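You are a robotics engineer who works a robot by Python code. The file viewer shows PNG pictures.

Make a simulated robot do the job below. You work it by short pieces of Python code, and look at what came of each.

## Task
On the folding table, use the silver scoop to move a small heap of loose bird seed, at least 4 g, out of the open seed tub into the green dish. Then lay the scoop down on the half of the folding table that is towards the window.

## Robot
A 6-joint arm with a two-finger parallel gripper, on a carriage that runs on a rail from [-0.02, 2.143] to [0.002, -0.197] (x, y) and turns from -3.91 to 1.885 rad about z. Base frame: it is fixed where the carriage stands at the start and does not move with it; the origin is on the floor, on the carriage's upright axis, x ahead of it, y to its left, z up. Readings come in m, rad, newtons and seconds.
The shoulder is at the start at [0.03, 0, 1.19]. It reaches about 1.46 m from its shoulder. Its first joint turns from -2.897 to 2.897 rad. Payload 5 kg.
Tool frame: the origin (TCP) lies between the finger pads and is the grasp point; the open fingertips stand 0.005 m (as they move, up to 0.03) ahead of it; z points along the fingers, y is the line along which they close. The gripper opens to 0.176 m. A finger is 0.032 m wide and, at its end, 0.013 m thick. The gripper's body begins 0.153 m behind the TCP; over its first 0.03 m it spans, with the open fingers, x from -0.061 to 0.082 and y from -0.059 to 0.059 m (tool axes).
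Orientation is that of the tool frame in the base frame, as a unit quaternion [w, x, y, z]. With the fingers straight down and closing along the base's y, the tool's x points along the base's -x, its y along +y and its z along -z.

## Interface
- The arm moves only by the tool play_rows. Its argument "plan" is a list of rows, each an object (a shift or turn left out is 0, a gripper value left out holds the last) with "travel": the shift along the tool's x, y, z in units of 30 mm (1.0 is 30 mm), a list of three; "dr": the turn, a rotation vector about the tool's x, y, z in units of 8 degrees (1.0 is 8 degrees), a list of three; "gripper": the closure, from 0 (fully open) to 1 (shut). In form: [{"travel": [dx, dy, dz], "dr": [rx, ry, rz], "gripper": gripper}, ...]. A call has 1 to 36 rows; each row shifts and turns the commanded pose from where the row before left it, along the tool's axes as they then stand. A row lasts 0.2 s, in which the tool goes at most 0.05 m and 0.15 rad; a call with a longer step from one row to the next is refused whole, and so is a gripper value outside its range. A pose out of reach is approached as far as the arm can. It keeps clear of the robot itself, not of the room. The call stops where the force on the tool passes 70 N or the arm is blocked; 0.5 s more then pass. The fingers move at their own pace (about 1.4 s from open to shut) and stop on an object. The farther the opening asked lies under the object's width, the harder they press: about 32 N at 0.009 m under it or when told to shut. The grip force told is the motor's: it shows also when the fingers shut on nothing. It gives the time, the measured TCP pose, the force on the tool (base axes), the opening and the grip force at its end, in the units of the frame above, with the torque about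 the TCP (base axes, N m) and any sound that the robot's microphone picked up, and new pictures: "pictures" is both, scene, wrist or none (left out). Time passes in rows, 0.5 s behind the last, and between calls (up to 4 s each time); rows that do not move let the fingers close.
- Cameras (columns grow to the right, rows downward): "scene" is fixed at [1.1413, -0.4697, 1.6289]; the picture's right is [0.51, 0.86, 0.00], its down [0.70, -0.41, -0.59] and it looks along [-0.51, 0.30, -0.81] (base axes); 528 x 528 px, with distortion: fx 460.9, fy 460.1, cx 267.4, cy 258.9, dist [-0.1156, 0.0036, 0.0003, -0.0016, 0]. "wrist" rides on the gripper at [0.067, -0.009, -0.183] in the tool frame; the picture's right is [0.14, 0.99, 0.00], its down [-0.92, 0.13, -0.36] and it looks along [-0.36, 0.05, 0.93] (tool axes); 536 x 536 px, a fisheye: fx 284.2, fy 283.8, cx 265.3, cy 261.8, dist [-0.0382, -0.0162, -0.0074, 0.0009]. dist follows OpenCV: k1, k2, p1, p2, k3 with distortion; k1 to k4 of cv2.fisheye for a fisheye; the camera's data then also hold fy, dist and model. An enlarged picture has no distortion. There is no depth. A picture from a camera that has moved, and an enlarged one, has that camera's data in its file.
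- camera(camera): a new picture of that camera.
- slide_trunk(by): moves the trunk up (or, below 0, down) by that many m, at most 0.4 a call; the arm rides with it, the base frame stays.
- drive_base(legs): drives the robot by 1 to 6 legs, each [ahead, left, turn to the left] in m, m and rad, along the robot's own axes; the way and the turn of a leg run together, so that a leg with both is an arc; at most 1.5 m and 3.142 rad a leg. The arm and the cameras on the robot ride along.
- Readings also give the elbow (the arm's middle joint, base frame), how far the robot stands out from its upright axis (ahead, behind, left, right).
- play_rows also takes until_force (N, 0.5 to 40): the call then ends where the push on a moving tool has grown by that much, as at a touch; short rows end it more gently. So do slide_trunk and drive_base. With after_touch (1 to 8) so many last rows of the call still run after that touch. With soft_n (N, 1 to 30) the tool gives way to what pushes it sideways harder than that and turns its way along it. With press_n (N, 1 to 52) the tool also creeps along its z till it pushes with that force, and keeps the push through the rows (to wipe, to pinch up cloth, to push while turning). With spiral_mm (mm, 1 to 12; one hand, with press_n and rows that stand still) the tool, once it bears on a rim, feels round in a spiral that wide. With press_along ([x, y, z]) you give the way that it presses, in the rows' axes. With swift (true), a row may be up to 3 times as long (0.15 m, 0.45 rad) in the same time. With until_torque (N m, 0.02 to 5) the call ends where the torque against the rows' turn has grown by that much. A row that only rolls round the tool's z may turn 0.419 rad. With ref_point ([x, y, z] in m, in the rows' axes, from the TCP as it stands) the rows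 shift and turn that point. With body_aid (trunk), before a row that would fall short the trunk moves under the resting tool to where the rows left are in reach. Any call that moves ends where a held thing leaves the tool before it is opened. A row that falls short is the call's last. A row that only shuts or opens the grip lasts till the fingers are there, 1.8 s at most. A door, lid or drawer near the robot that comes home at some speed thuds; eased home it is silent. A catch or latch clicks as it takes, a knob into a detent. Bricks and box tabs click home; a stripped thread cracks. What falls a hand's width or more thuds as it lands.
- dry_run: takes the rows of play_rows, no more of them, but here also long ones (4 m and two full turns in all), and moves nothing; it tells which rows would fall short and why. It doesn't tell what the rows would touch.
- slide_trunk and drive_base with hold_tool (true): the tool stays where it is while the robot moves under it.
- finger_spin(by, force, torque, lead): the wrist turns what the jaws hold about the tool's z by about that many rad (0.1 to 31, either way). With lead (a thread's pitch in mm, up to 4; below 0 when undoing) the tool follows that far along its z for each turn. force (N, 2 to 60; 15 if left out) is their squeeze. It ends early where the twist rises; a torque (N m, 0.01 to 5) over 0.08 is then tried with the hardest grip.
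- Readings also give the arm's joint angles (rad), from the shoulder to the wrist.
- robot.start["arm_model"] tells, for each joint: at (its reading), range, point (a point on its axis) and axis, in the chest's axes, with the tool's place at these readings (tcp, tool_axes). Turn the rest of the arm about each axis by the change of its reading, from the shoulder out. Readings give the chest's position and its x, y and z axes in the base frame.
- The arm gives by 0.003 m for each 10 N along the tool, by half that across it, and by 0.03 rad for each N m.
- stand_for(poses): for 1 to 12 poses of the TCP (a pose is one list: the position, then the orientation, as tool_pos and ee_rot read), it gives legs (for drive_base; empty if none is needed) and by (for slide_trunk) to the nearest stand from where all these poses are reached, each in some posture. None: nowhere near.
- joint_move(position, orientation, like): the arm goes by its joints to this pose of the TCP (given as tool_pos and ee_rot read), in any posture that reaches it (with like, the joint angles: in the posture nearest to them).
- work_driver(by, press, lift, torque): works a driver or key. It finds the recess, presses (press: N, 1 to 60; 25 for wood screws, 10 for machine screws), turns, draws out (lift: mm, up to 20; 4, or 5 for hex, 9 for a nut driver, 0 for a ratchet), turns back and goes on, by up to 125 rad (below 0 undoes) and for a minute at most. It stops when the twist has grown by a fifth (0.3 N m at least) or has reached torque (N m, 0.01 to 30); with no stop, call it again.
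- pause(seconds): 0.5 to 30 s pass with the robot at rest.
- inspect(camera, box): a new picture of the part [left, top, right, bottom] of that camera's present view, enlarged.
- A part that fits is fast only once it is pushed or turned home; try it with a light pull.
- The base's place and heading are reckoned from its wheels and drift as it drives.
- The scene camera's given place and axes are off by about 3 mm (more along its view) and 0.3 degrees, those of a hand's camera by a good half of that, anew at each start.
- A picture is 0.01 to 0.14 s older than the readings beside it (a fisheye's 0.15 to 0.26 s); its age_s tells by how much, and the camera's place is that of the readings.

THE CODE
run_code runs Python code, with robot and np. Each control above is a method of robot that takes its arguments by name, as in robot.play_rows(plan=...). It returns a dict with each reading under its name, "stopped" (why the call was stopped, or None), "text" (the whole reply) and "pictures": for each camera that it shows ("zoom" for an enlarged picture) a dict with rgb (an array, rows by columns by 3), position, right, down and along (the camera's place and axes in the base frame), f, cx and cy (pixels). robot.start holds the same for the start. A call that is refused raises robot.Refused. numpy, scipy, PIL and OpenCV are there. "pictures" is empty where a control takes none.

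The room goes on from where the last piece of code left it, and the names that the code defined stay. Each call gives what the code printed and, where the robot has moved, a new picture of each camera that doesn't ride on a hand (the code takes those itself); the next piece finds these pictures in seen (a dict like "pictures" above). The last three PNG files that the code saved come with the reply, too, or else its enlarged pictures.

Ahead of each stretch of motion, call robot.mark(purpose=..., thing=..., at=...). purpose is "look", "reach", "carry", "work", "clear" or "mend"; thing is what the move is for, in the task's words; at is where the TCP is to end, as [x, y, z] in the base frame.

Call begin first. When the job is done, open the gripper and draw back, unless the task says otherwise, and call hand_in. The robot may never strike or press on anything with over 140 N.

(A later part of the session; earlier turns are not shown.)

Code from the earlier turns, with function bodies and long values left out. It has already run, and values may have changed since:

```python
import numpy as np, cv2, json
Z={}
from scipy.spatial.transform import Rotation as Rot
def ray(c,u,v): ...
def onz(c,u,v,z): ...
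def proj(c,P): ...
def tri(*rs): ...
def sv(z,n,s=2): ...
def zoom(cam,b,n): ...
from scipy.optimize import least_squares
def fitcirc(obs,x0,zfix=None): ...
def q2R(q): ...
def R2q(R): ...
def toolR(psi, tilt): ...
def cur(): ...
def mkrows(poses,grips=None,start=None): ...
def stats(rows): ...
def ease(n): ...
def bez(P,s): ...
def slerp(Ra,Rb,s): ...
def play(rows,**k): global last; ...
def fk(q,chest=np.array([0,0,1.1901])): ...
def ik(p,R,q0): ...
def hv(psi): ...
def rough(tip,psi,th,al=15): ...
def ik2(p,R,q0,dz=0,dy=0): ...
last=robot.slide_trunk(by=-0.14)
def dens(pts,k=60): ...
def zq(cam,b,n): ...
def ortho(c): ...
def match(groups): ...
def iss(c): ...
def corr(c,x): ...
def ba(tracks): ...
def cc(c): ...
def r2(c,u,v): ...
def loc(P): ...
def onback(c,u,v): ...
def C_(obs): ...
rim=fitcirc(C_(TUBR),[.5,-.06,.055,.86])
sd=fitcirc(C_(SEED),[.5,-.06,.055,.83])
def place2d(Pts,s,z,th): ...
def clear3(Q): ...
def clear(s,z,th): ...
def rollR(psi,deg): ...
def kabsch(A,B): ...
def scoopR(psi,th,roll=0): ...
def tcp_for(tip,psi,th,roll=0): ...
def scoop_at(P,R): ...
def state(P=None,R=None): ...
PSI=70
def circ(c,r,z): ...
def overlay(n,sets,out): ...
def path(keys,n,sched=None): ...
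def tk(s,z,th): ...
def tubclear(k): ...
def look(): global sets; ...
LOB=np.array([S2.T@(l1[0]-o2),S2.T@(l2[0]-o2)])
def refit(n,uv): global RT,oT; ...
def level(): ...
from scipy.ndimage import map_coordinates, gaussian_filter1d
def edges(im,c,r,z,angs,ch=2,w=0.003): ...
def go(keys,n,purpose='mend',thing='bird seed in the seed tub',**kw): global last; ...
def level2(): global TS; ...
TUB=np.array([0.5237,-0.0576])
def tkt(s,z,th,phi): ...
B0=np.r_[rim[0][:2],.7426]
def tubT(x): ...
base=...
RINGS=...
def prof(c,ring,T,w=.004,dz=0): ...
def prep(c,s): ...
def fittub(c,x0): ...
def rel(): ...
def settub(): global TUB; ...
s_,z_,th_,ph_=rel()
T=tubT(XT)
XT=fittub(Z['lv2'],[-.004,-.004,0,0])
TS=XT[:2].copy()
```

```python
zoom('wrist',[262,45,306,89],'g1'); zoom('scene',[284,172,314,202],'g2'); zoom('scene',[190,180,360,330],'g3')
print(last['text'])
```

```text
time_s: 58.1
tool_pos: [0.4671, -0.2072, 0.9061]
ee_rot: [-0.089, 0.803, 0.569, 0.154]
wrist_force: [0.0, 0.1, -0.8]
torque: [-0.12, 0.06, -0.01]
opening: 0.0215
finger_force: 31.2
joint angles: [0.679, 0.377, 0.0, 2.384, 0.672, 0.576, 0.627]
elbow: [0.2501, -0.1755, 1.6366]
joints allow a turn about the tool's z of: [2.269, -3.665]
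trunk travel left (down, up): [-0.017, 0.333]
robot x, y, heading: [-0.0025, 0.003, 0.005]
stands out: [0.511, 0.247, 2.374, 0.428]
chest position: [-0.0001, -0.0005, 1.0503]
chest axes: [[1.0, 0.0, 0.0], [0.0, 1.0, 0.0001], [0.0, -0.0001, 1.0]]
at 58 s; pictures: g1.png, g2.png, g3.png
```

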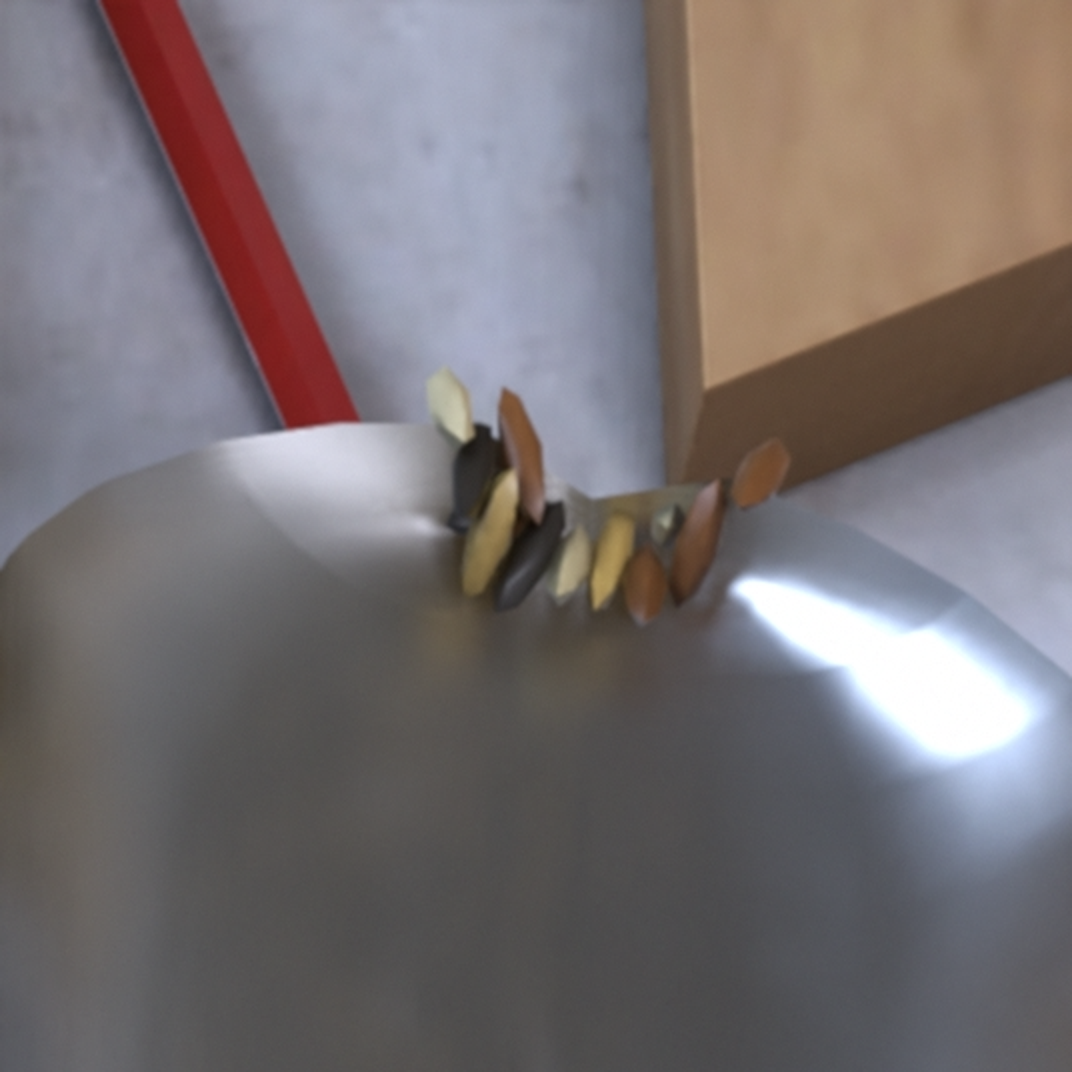

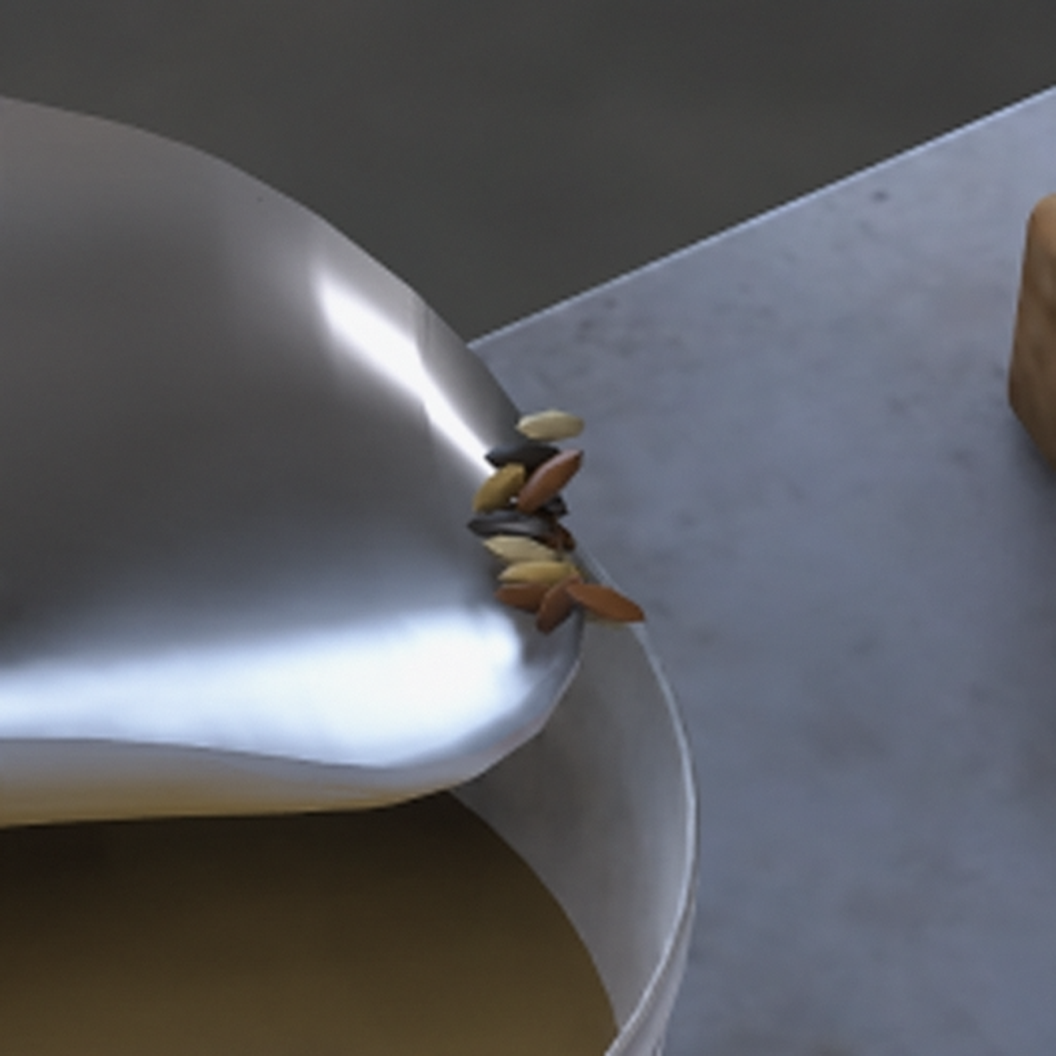

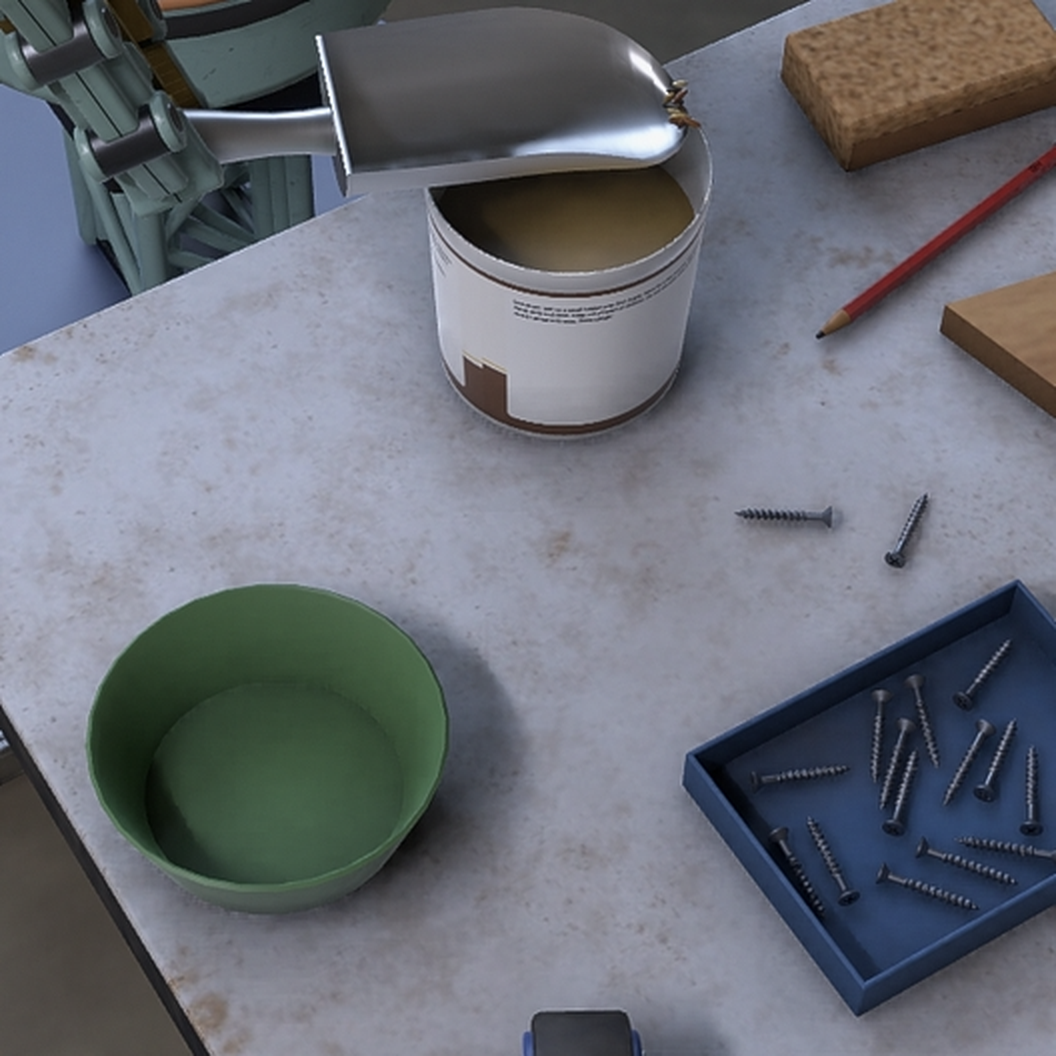

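```python
P,R=cur();o,S=scoop_at(P,R)
for a,b in [((450,403),(551,425)),((473,477),(522,457)),((522,452),(551,480)),((490,533),(499,487)),((531,556),(512,524)),((572,563),(520,548)),((612,561),(538,573)),((645,585),(525,597)),((698,541),(556,607)),((762,472),(605,602)),((505,388),(582,452)),((538,522),(520,508))]:
    t=tri(r2(Z['g1'],*a),r2(Z['g2'],*b)); print(np.round(S.T@(t[0]-o)*1e3,1),round(t[1][0]*1e3,2))
print(proj(cc(Z['g1']),LOB@S.T+o)*2)
```

```text
[131.4  10.4 -24.4] 0.64
[128.5   8.4 -25.7] 0.82
[130.3   5.4 -25.5] 0.64
[126.3   6.7 -27. ] 0.76
[126.8   3.8 -28.6] 0.83
[126.9   1.1 -28.6] 0.8
[127.8  -1.5 -29. ] 0.76
[126.3  -3.9 -28.8] 0.54
[128.2  -6.8 -27.2] 0.39
[131.2  -9.9 -24.3] 0.65
[133.3   7.1 -24.6] 0.67
[127.4   3.8 -26.7] 0.77
[[472.2209 411.416 ]
 [729.6579 472.5461]]
at 58 s; pictures: none, as the robot has not moved
```

```python
refit('g1',[[440,424],[722,484]])
TUB=np.array([0.5250,-0.0573])+TS; print(TUB,state())
keys=[tk(.030,.852,19),tk(.023,.812,38),tk(.038,.778,43.5),tkt(.0405,.775,42.5,6),tkt(.0405,.775,42.5,16),tkt(.041,.778,41.3,24),tkt(.043,.790,36,25),tkt(.045,.802,30,25),tkt(.0455,.816,23.2,21.5)]
K=path([np.r_[state()]]+keys,34); print(robot.dry_run(plan=mkrows([tcp_for(k[:3],*k[3:]) for k in K]))['text'])
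go(keys,34,purpose='work')
zoom('wrist',[195,35,370,210],'wsc'); zoom('scene',[220,160,320,260],'lv2')
XT=fittub(Z['lv2'],[TS[0]-.001,TS[1]-.003,.35,-.128]); print(rel())
T=tubT(XT); overlay('lv2',[(T(circ(g[0],g[1],g[2])),(0,255,0)) for g in RINGS],'o1')
```

```text
slip deg [-0.2901] [ 0.6781 -0.6957]
[ 0.5169 -0.0603] (array([ 0.535 , -0.0202,  0.874 ]), array([70.1042,  0.2653, -0.0338]))
every row is in reach
[17.9, 18.5, 19.5, 20.5, 21.6, 22.4, 22.9, 22.7, 21.9, 21.0, 19.1, 17.4, 16.2, 13.3, 9.8, 6.2, 4.1, 3.6, -2.8, -14.8, -25.7, -36.7, -47.3, -53.6, -58.3, -61.8, -64.6, -67.2, -69.2, -69.8, -69.5, -69.3, -69.0, -68.9]
(34, np.float64(0.015749700278127183), np.float64(0.08621923813436456))
{'stopped': None, 'time_s': 65.2, 'wrist_force': [0.3, -0.9, -0.4], 'torque': [0.01, -0.03, -0.03], 'opening': 0.0215, 'joint angles': [0.726, 0.419, 0.0, 2.386, 0.668, 0.532, 0.572]} []
(array([ 0.5221, -0.0497,  0.8451]), array([69.9413,  1.5806, -0.0788])) [ 0.5211 -0.0489  0.8452 70.      1.7     0.    ] -0.0695
tub shift mm [-10.5502  -5.5036] lean deg [20.9564 -5.4694] res 0.31 level change mm 3.9 0.9
(np.float64(0.045349295307277486), np.float64(0.8158685262337968), np.float64(23.23891255802178), np.float64(21.65832139505862))
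at 65 s; pictures: scene, wsc.png, lv2.png, o1.png
```

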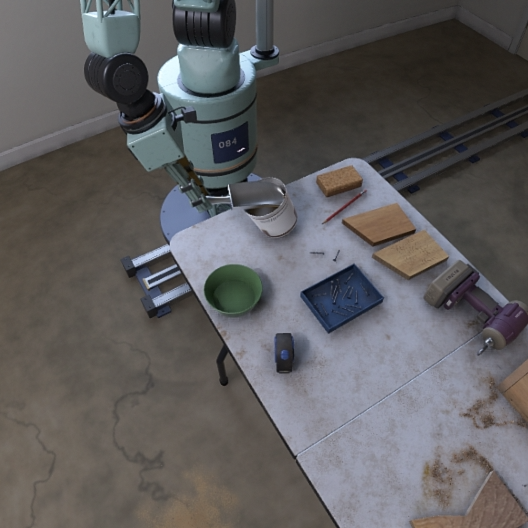

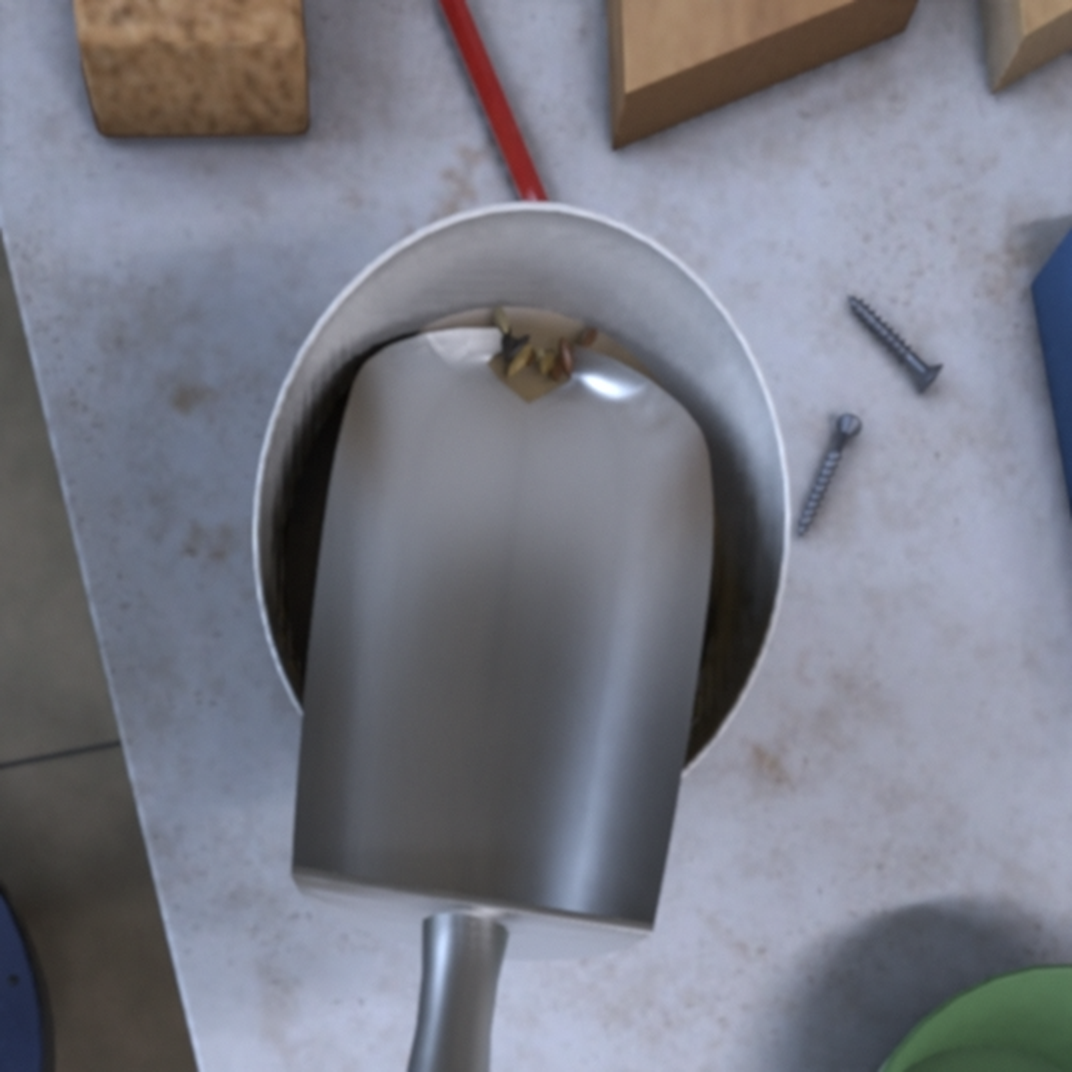

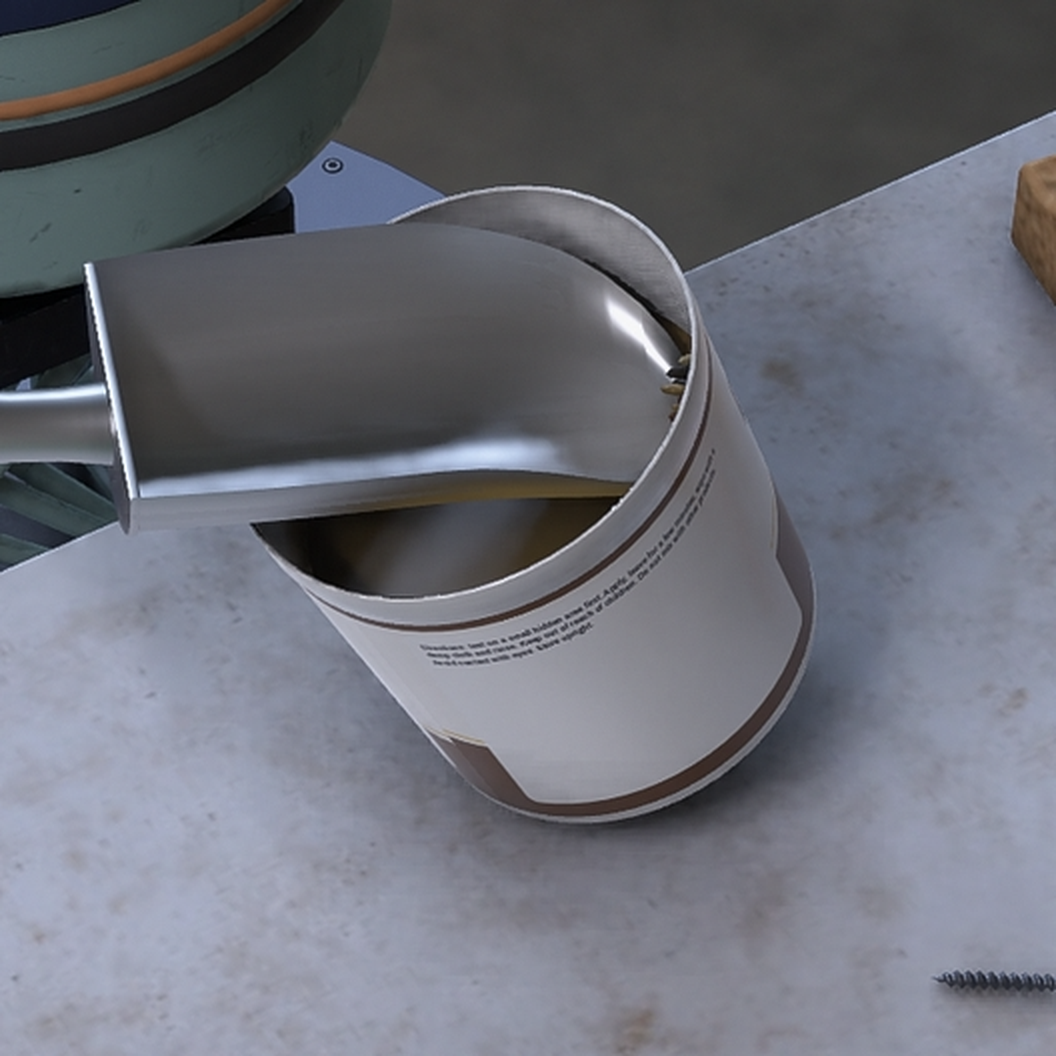

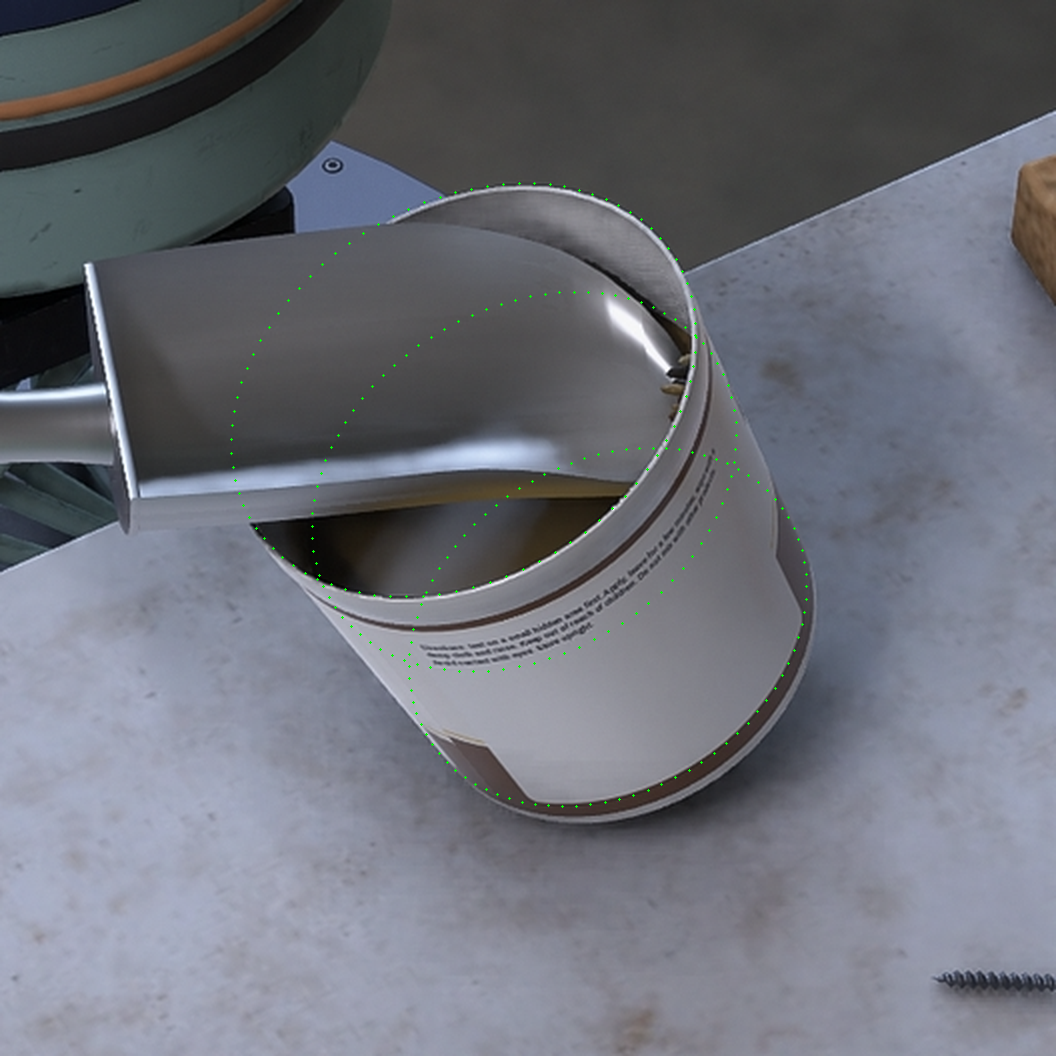

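```python
zoom('wrist',[262,45,306,89],'g4')
Gs=np.array([[131.4,10.4,-24.4],[128.5,8.4,-25.7],[130.3,5.4,-25.5],[126.3,6.7,-27],[126.8,3.8,-28.6],[126.9,1.1,-28.6],[127.8,-1.5,-29],[126.3,-3.9,-28.8],[128.2,-6.8,-27.2],[131.2,-9.9,-24.3]])
for th in (10,20,30,40,50,57,65): t=np.radians(th); hh=(132.5-Gs[:,0])*np.sin(t)+(Gs[:,2]+25)*np.cos(t); print(th,hh.mean().round(2),hh.std().round(2))
```

```text
10 -1.16 1.44
20 -0.38 1.12
30 0.41 0.82
40 1.19 0.64
50 1.94 0.7
57 2.42 0.86
65 2.94 1.1
at 65 s; pictures: g4.png
```

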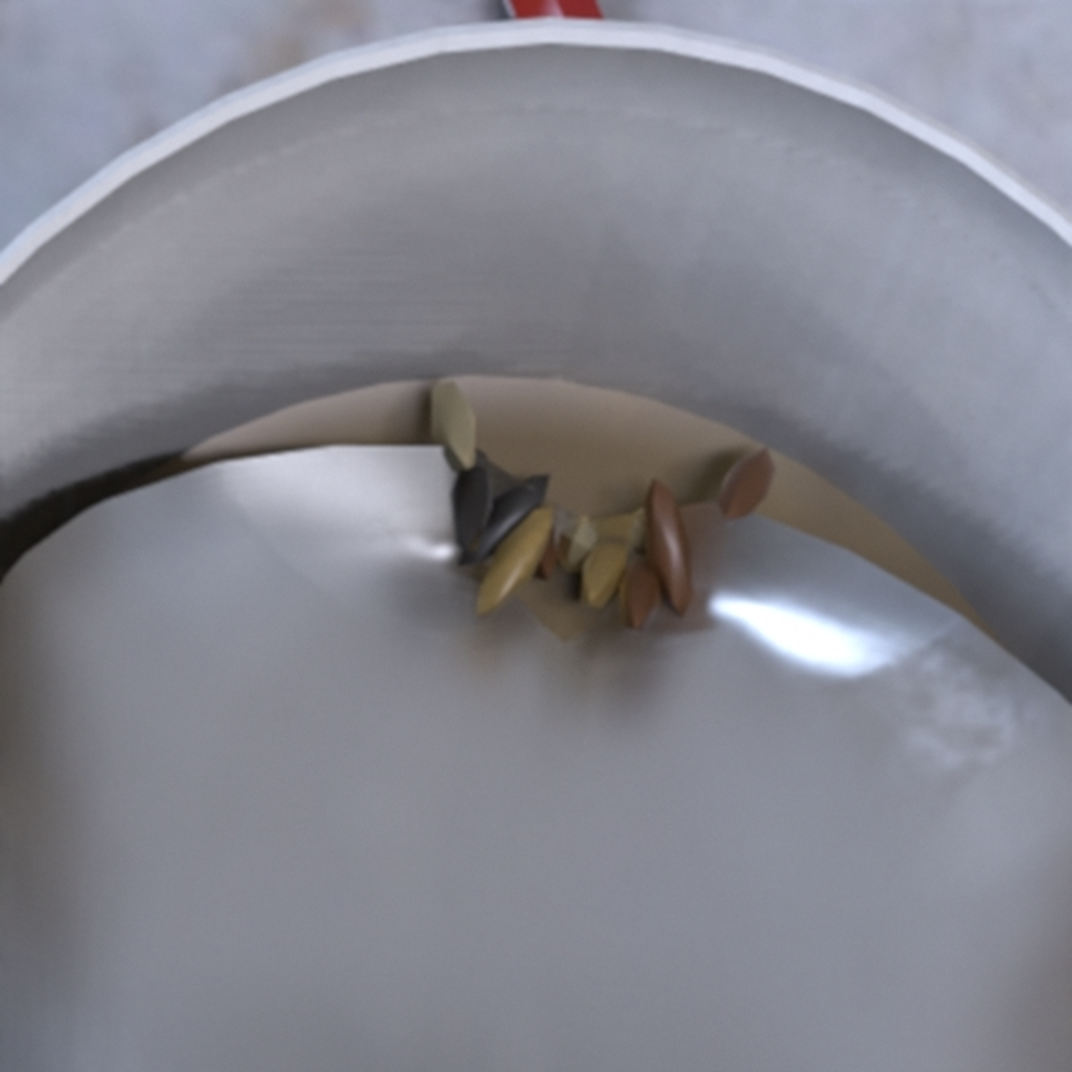

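```python
TUB=np.array([0.5165,-0.0602])
keys=[tkt(.045,.816,23.2,11),tkt(.044,.816,23.7,0),tk(.024,.818,38),tk(-.004,.812,62),tk(-.019,.790,79),tk(-.0245,.756,84)]
K=path([np.r_[state()]]+keys,28); ps=[tcp_for(k[:3],*k[3:]) for k in K]; t=robot.dry_run(plan=mkrows(ps))['text']; print(t)
qq=np.array(last['joint angles'])
for P,R in ps[::3]: qq,e=ik2(P,R,qq,-.14)
print(qq,ps[-1][0])
if 'every row' in t:
    go(keys,28,purpose='mend')
    zoom('scene',[235,160,335,260],'lv2'); sv(robot.camera(camera='wrist')['pictures']['wrist'],'w5')
    XT=fittub(Z['lv2'],[TS[0],TS[1],0,0])
    T=tubT(XT); overlay('lv2',[(T(circ(g[0],g[1],g[2])),(0,255,0)) for g in RINGS],'o1')
```

```text
every row is in reach
[-0.3493  0.6456 -0.      2.1908 -0.815   1.3055  2.8943] [ 0.5114 -0.0736  0.9572]
[-68.9, -67.2, -64.0, -60.1, -55.3, -36.4, -22.7, -15.3, -3.3, 4.9, 10.4, 13.9, 16.1, 16.8, 16.9, 16.5, 15.9, 15.3, 14.8, 14.2, 13.5, 12.7, 12.0, 11.2, 10.6, 10.2, 9.9, 9.8]
(28, np.float64(0.014068168136673378), np.float64(0.089535011435058))
{'stopped': None, 'time_s': 71.1, 'wrist_force': [0.0, -0.3, -1.3], 'torque': [-0.01, 0.02, 0.01], 'opening': 0.0215, 'joint angles': [-0.349, 0.641, 0.0, 2.192, -0.815, 1.299, 2.89]} []
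(array([ 0.509 , -0.0808,  0.7563]), array([70.7879, 83.4497,  0.782 ])) [ 0.5081 -0.0832  0.756  70.     84.      0.    ] 0.011
tub shift mm [-11.4985  -3.1524] lean deg [ 0.0307 -0.0073] res 0.19 level change mm -0.0 0.09
at 72 s; pictures: scene, lv2.png, w5.png, o1.png
```

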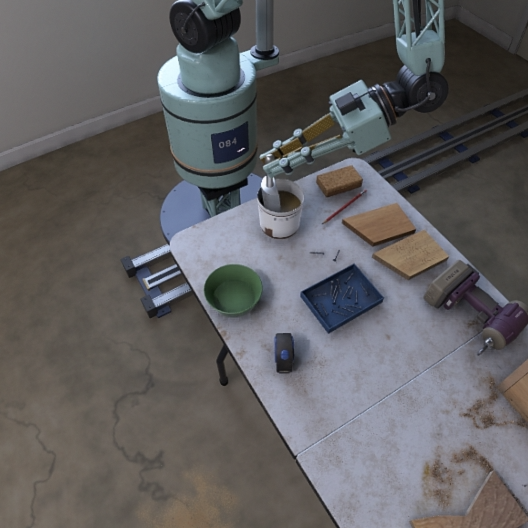

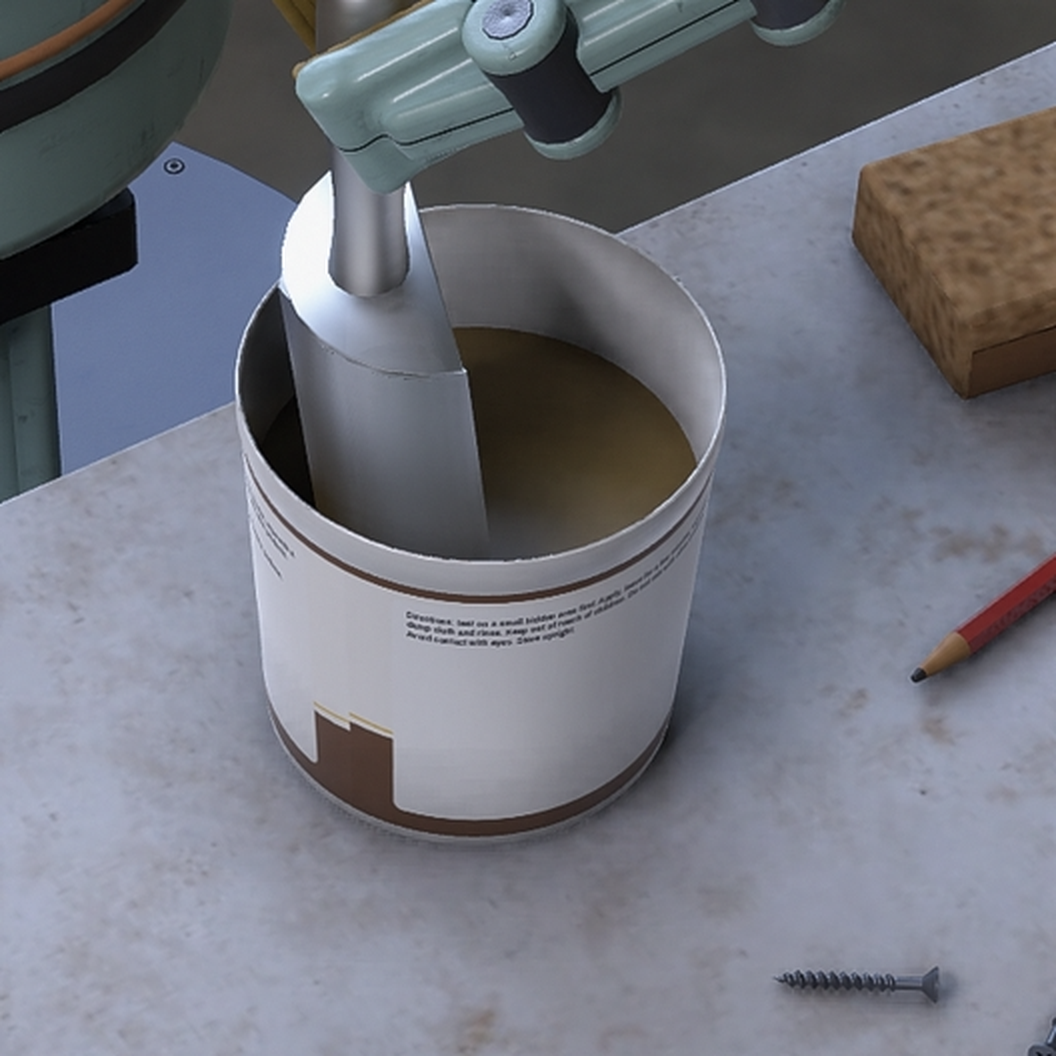

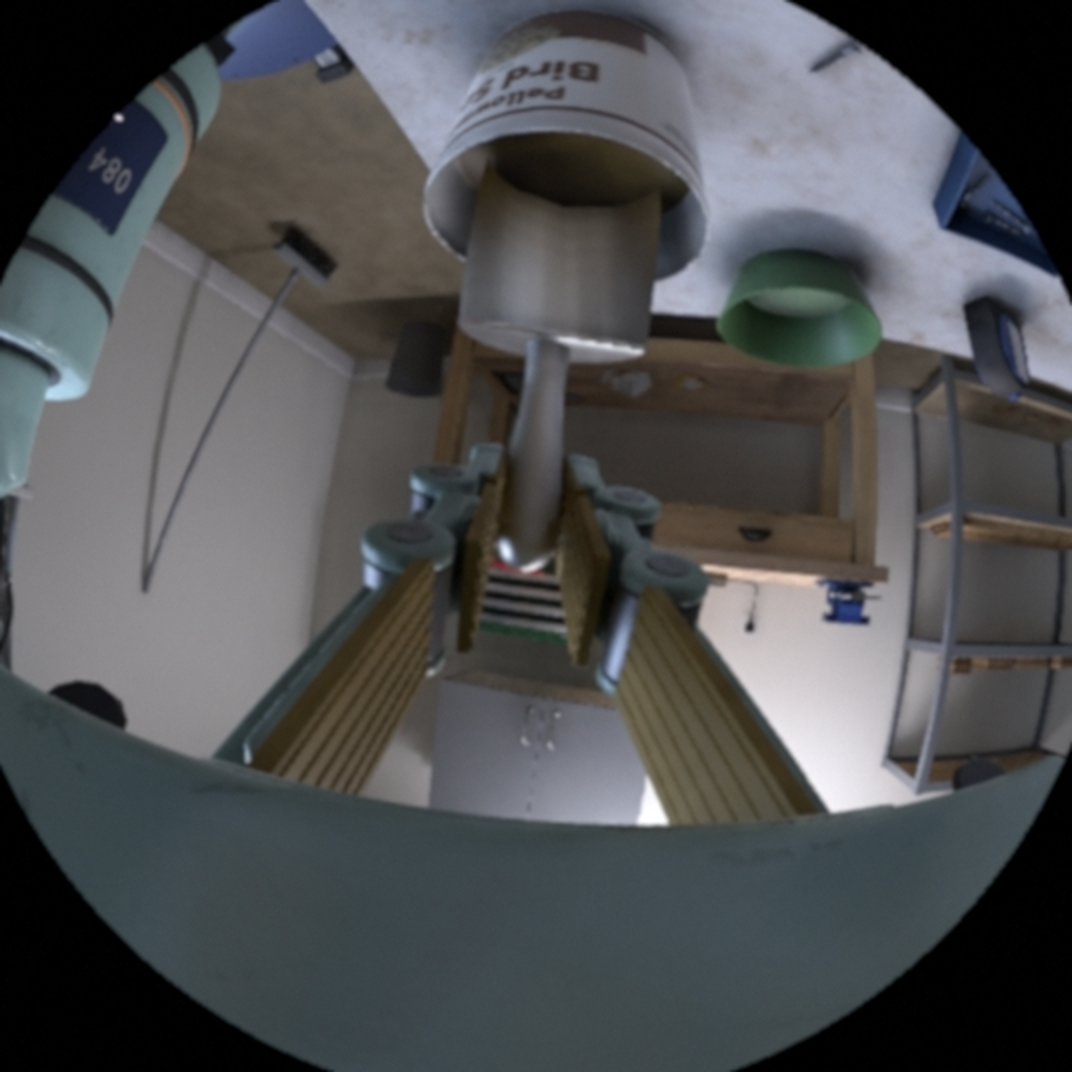

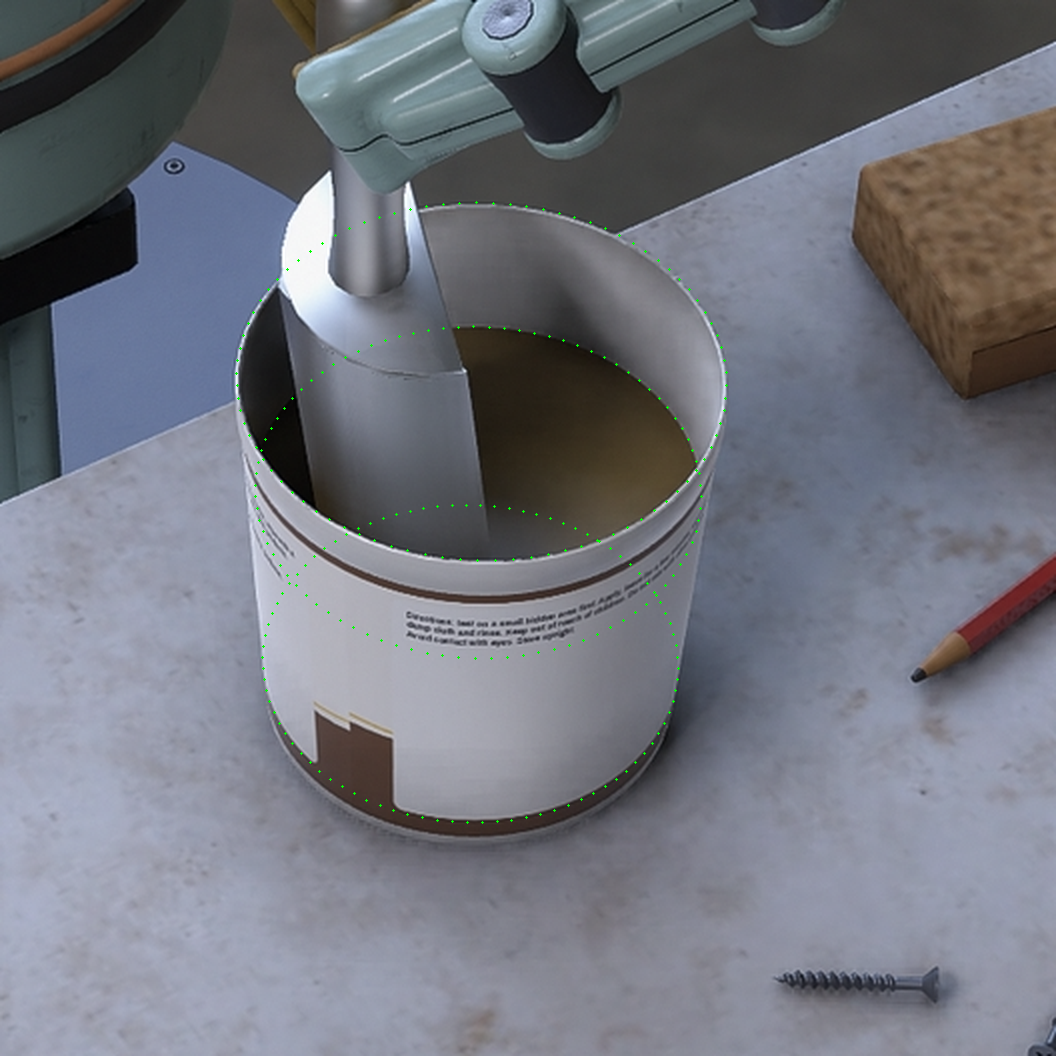

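```python
z=zoom('wrist',[0,225,70,345],'win')
Wn=robot.camera(camera='wrist')['pictures']['wrist']
for u,v in [(14,247),(6,260),(5,330)]:
    o,d=ray(Wn,u,v); print(o+d*(-1.14-o[0])/d[0])
```

```text
[-1.14   -0.5591  0.9733]
[-1.14   -0.5057  1.0573]
[-1.14   -0.5156  1.4763]
at 72 s; pictures: win.png
```

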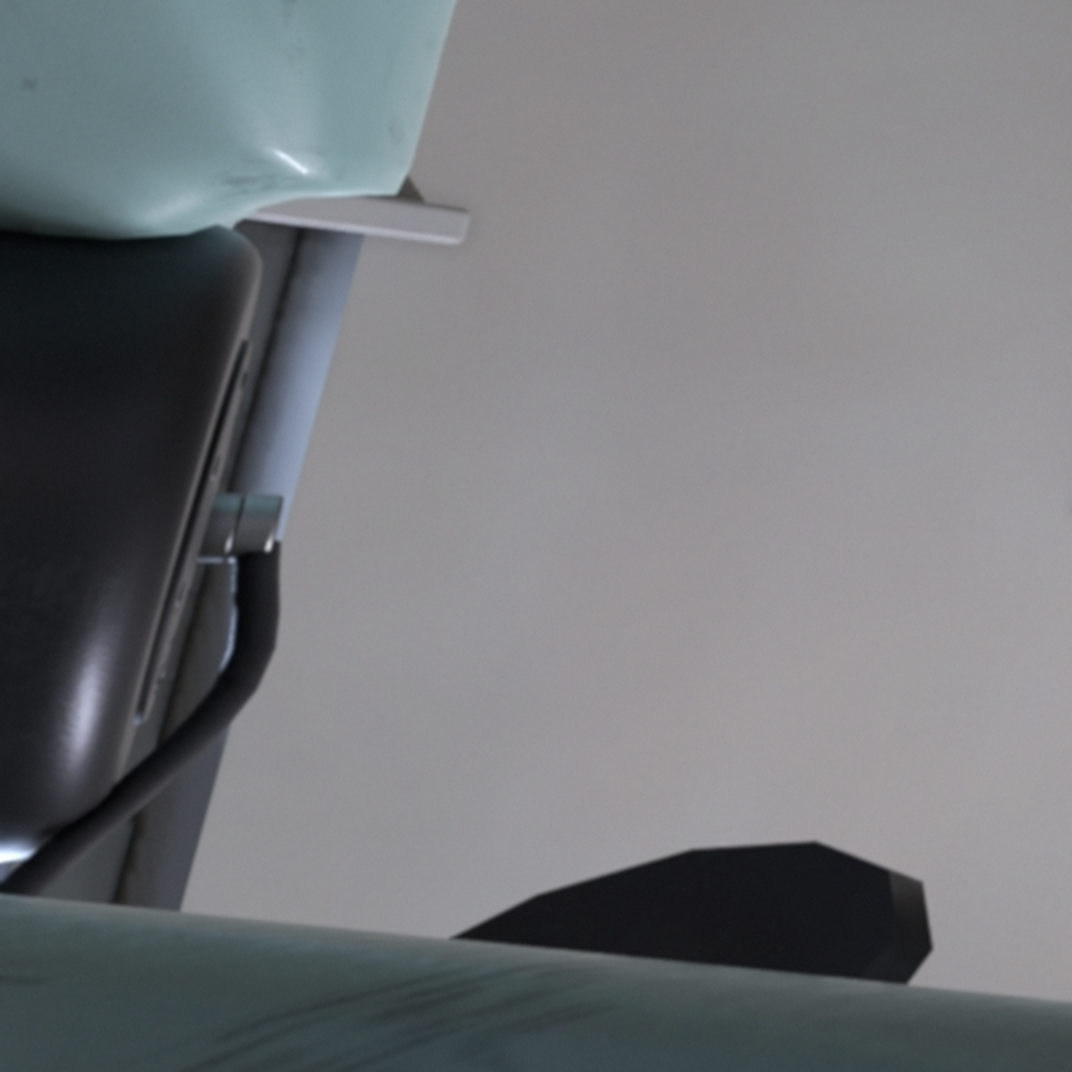

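```python
TS=XT[:2].copy(); TUB=np.array([0.5250,-0.0573])+TS
go([tk(-.026,.7525,84),tk(-.0265,.7495,84)],4,purpose='work',until_force=3)
print(last['text'])
```

```text
[9.3, 9.1, 8.5, 8.3]
(4, np.float64(0.0029898373440495167), np.float64(0.005241375138204527))
{'stopped': None, 'time_s': 73.1, 'wrist_force': [-0.1, -0.7, -0.3], 'torque': [-0.04, -0.01, -0.02], 'opening': 0.0215, 'joint angles': [-0.351, 0.658, 0.0, 2.201, -0.82, 1.299, 2.906]} []
(array([ 0.502 , -0.0863,  0.7506]), array([72.9483, 84.6248,  2.9113])) [ 0.5044 -0.0854  0.7495 70.     84.      0.    ] 0.006
time_s: 73.1
tool_pos: [0.507, -0.0749, 0.9517]
ee_rot: [0.309, 0.686, 0.499, -0.43]
wrist_force: [-0.1, -0.7, -0.3]
torque: [-0.04, -0.01, -0.02]
opening: 0.0215
finger_force: 31.2
joint angles: [-0.351, 0.658, 0.0, 2.201, -0.82, 1.299, 2.906]
elbow: [0.4364, 0.1485, 1.5377]
joints allow a turn about the tool's z of: [0.0, -5.934]
trunk travel left (down, up): [-0.017, 0.333]
robot x, y, heading: [-0.0025, 0.003, 0.005]
stands out: [0.666, 0.247, 2.374, 0.428]
chest position: [0.0, -0.0004, 1.0502]
chest axes: [[1.0, 0.0, -0.0001], [0.0, 1.0, 0.0], [0.0001, 0.0, 1.0]]
at 73 s; pictures: scene
```

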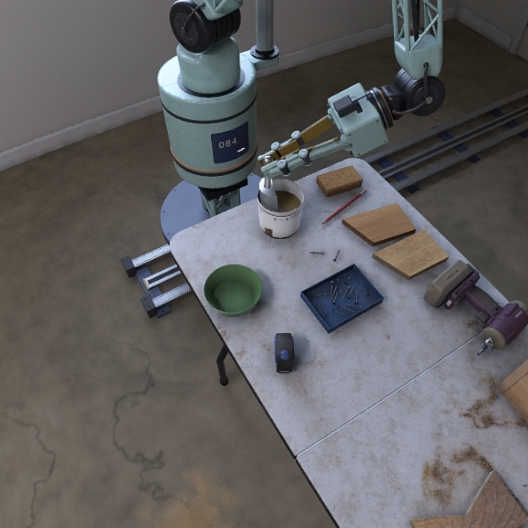

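```python
k=tk(-.0265,.7495,84); a=tcp_for(k[:3],*k[3:]); b=cur(); EST=((a[0]+b[0])/2,slerp(a[1],b[1],.5)); NE=2
def go(keys,n,purpose='work',thing='bird seed in the seed tub',sched=None,extra=[],**kw):
    global last,EST,NE
    K=path([np.r_[state(*EST)]]+keys,n,sched)
    poses=[tcp_for(k[:3],*k[3:]) for k in K]; rows=mkrows(poses,start=EST)+extra; print(stats(rows))
    robot.mark(purpose=purpose,thing=thing,at=[float(v) for v in poses[-1][0]])
    last=robot.play_rows(plan=rows,**kw)
    print({k:last.get(k) for k in('stopped','time_s','wrist_force','mean force','torque','opening','joint angles')},[l for l in last['text'].split('\n') if 'sound' in l or 'heard' in l]); print(state(),K[-1])
    NE+=1; g_=1 if last['stopped'] else max(1/NE,.25); b=cur(); EST=(poses[-1][0]+g_*(b[0]-poses[-1][0]),slerp(poses[-1][1],b[1],g_))
go([tk(-.022,.7488,82),tk(.002,.7488,70),tk(.031,.7492,55.5)],12)
zoom('scene',[235,160,335,260],'lv2'); XT=fittub(Z['lv2'],[TS[0],TS[1],0,0]); zoom('wrist',[195,35,370,210],'wsc')
```

```text
(12, np.float64(0.006044324725129248), np.float64(0.0657103332784977))
{'stopped': None, 'time_s': 76.1, 'wrist_force': [0.2, 0.1, 2.1], 'mean force': None, 'torque': [0.06, -0.11, 0.02], 'opening': 0.0215, 'joint angles': [-0.131, 0.422, 0.0, 2.339, -0.78, 0.833, 2.697]} []
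(array([ 0.5229, -0.0321,  0.7501]), array([69.9968, 55.5548,  0.0348])) [ 0.5241 -0.0313  0.7492 70.     55.5     0.    ]
tub shift mm [-9.4559  1.7581] lean deg [ 1.056  -0.6435] res 0.18 level change mm -0.3 0.04
at 77 s; pictures: scene, lv2.png, wsc.png
```

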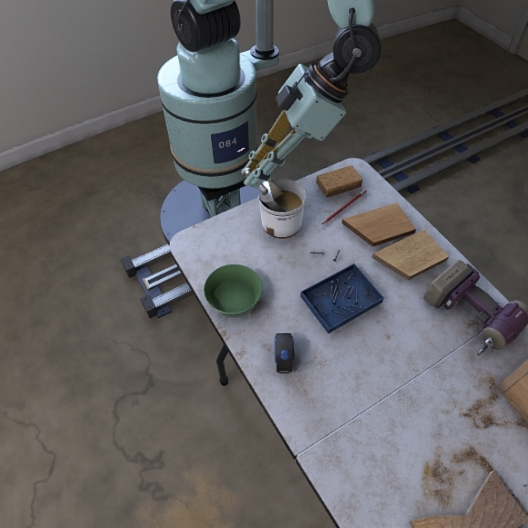

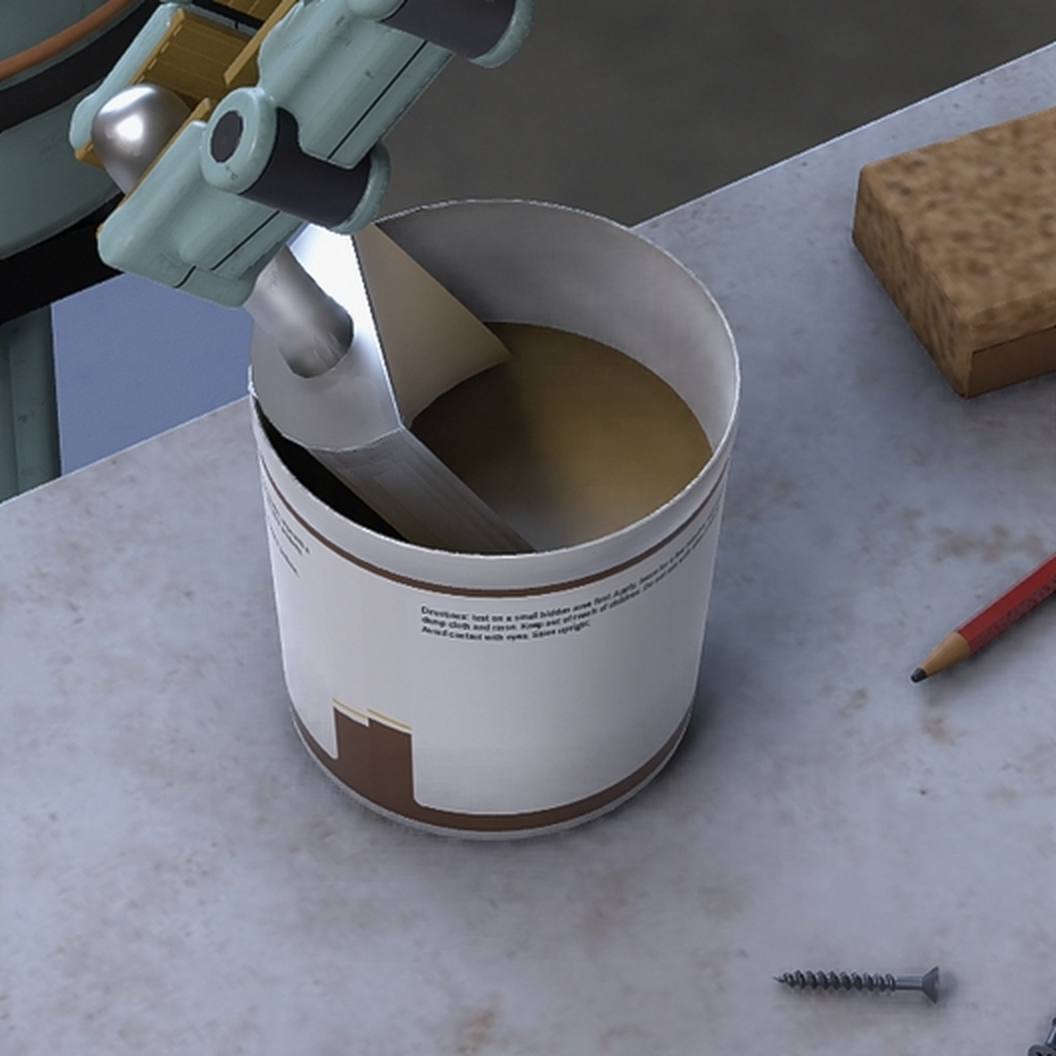

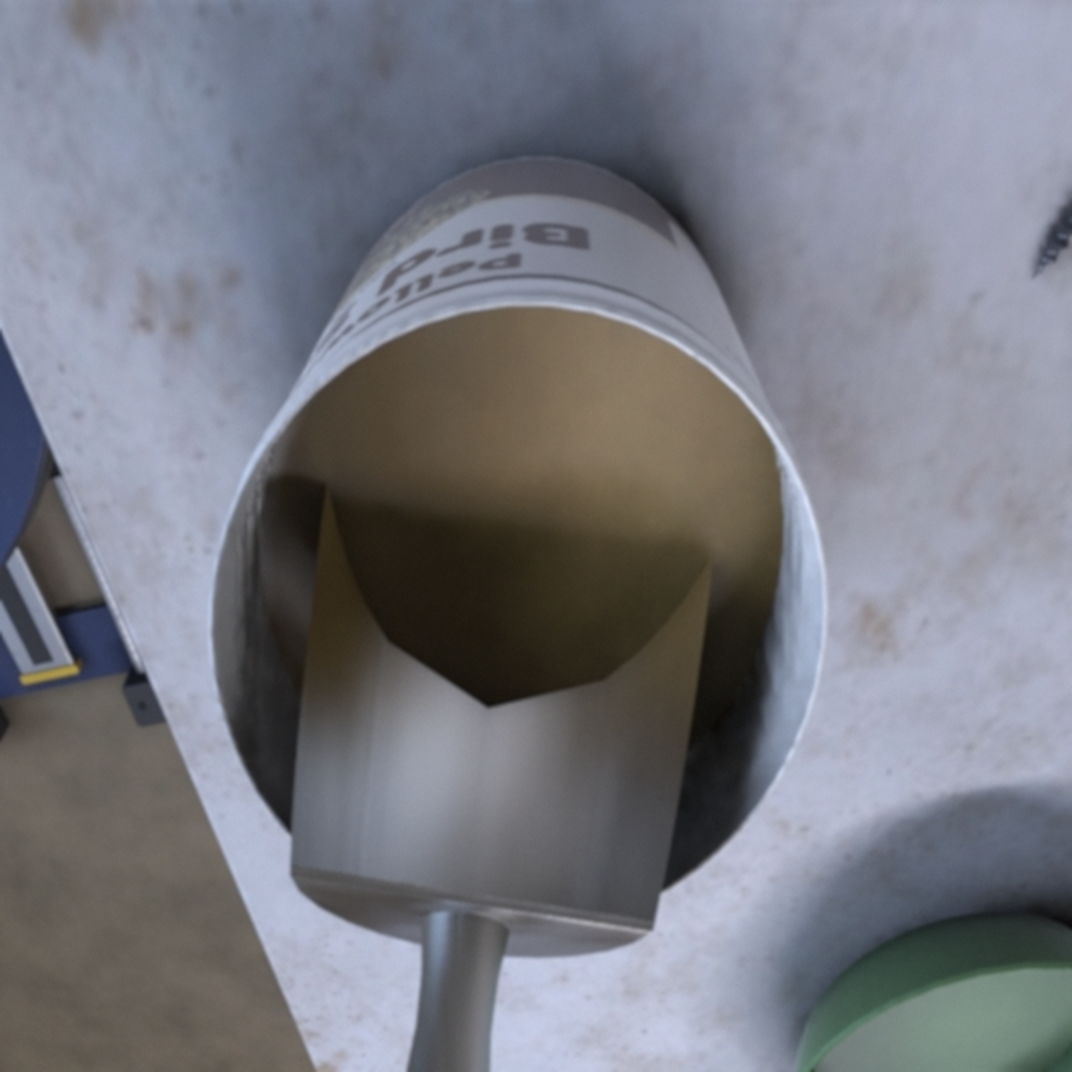

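```python
settub(); print(rel())
go([tkt(.028,.7492,55.7,10),tkt(.030,.7492,54.8,20),tkt(.032,.7492,54,29)],12)
zoom('scene',[220,160,320,260],'lv2'); XT=fittub(Z['lv2'],[XT[0]-.002,XT[1]-.005,.48,-.175]); settub(); print(rel()); zoom('wrist',[195,35,370,210],'wsc')
T=tubT(XT); overlay('lv2',[(T(circ(g[0],g[1],g[2])),(0,255,0)) for g in RINGS],'o1')
```

```text
(np.float64(0.024664078794254547), np.float64(0.7485324959176499), np.float64(56.791465568071004), np.float64(1.2366347273819405))
(12, np.float64(0.011939882592007248), np.float64(0.06640511161346413))
{'stopped': None, 'time_s': 79.6, 'wrist_force': [0.4, -1.3, -0.6], 'mean force': None, 'torque': [-0.1, 0.04, -0.02], 'opening': 0.0215, 'joint angles': [0.367, 0.326, 0.0, 2.442, -0.232, 0.351, 1.759]} []
(array([ 0.5234, -0.0391,  0.785 ]), array([69.5696, 25.3839, -0.1696])) [ 0.522  -0.0379  0.7872 70.     25.      0.    ]
tub shift mm [-8.4452 -0.6769] lean deg [27.8867 -9.7932] res 0.27 level change mm -1.0 0.45
(np.float64(0.026711678842109513), np.float64(0.7489747654006901), np.float64(54.94013238202826), np.float64(29.556278157357774))
at 80 s; pictures: scene, lv2.png, wsc.png, o1.png
```

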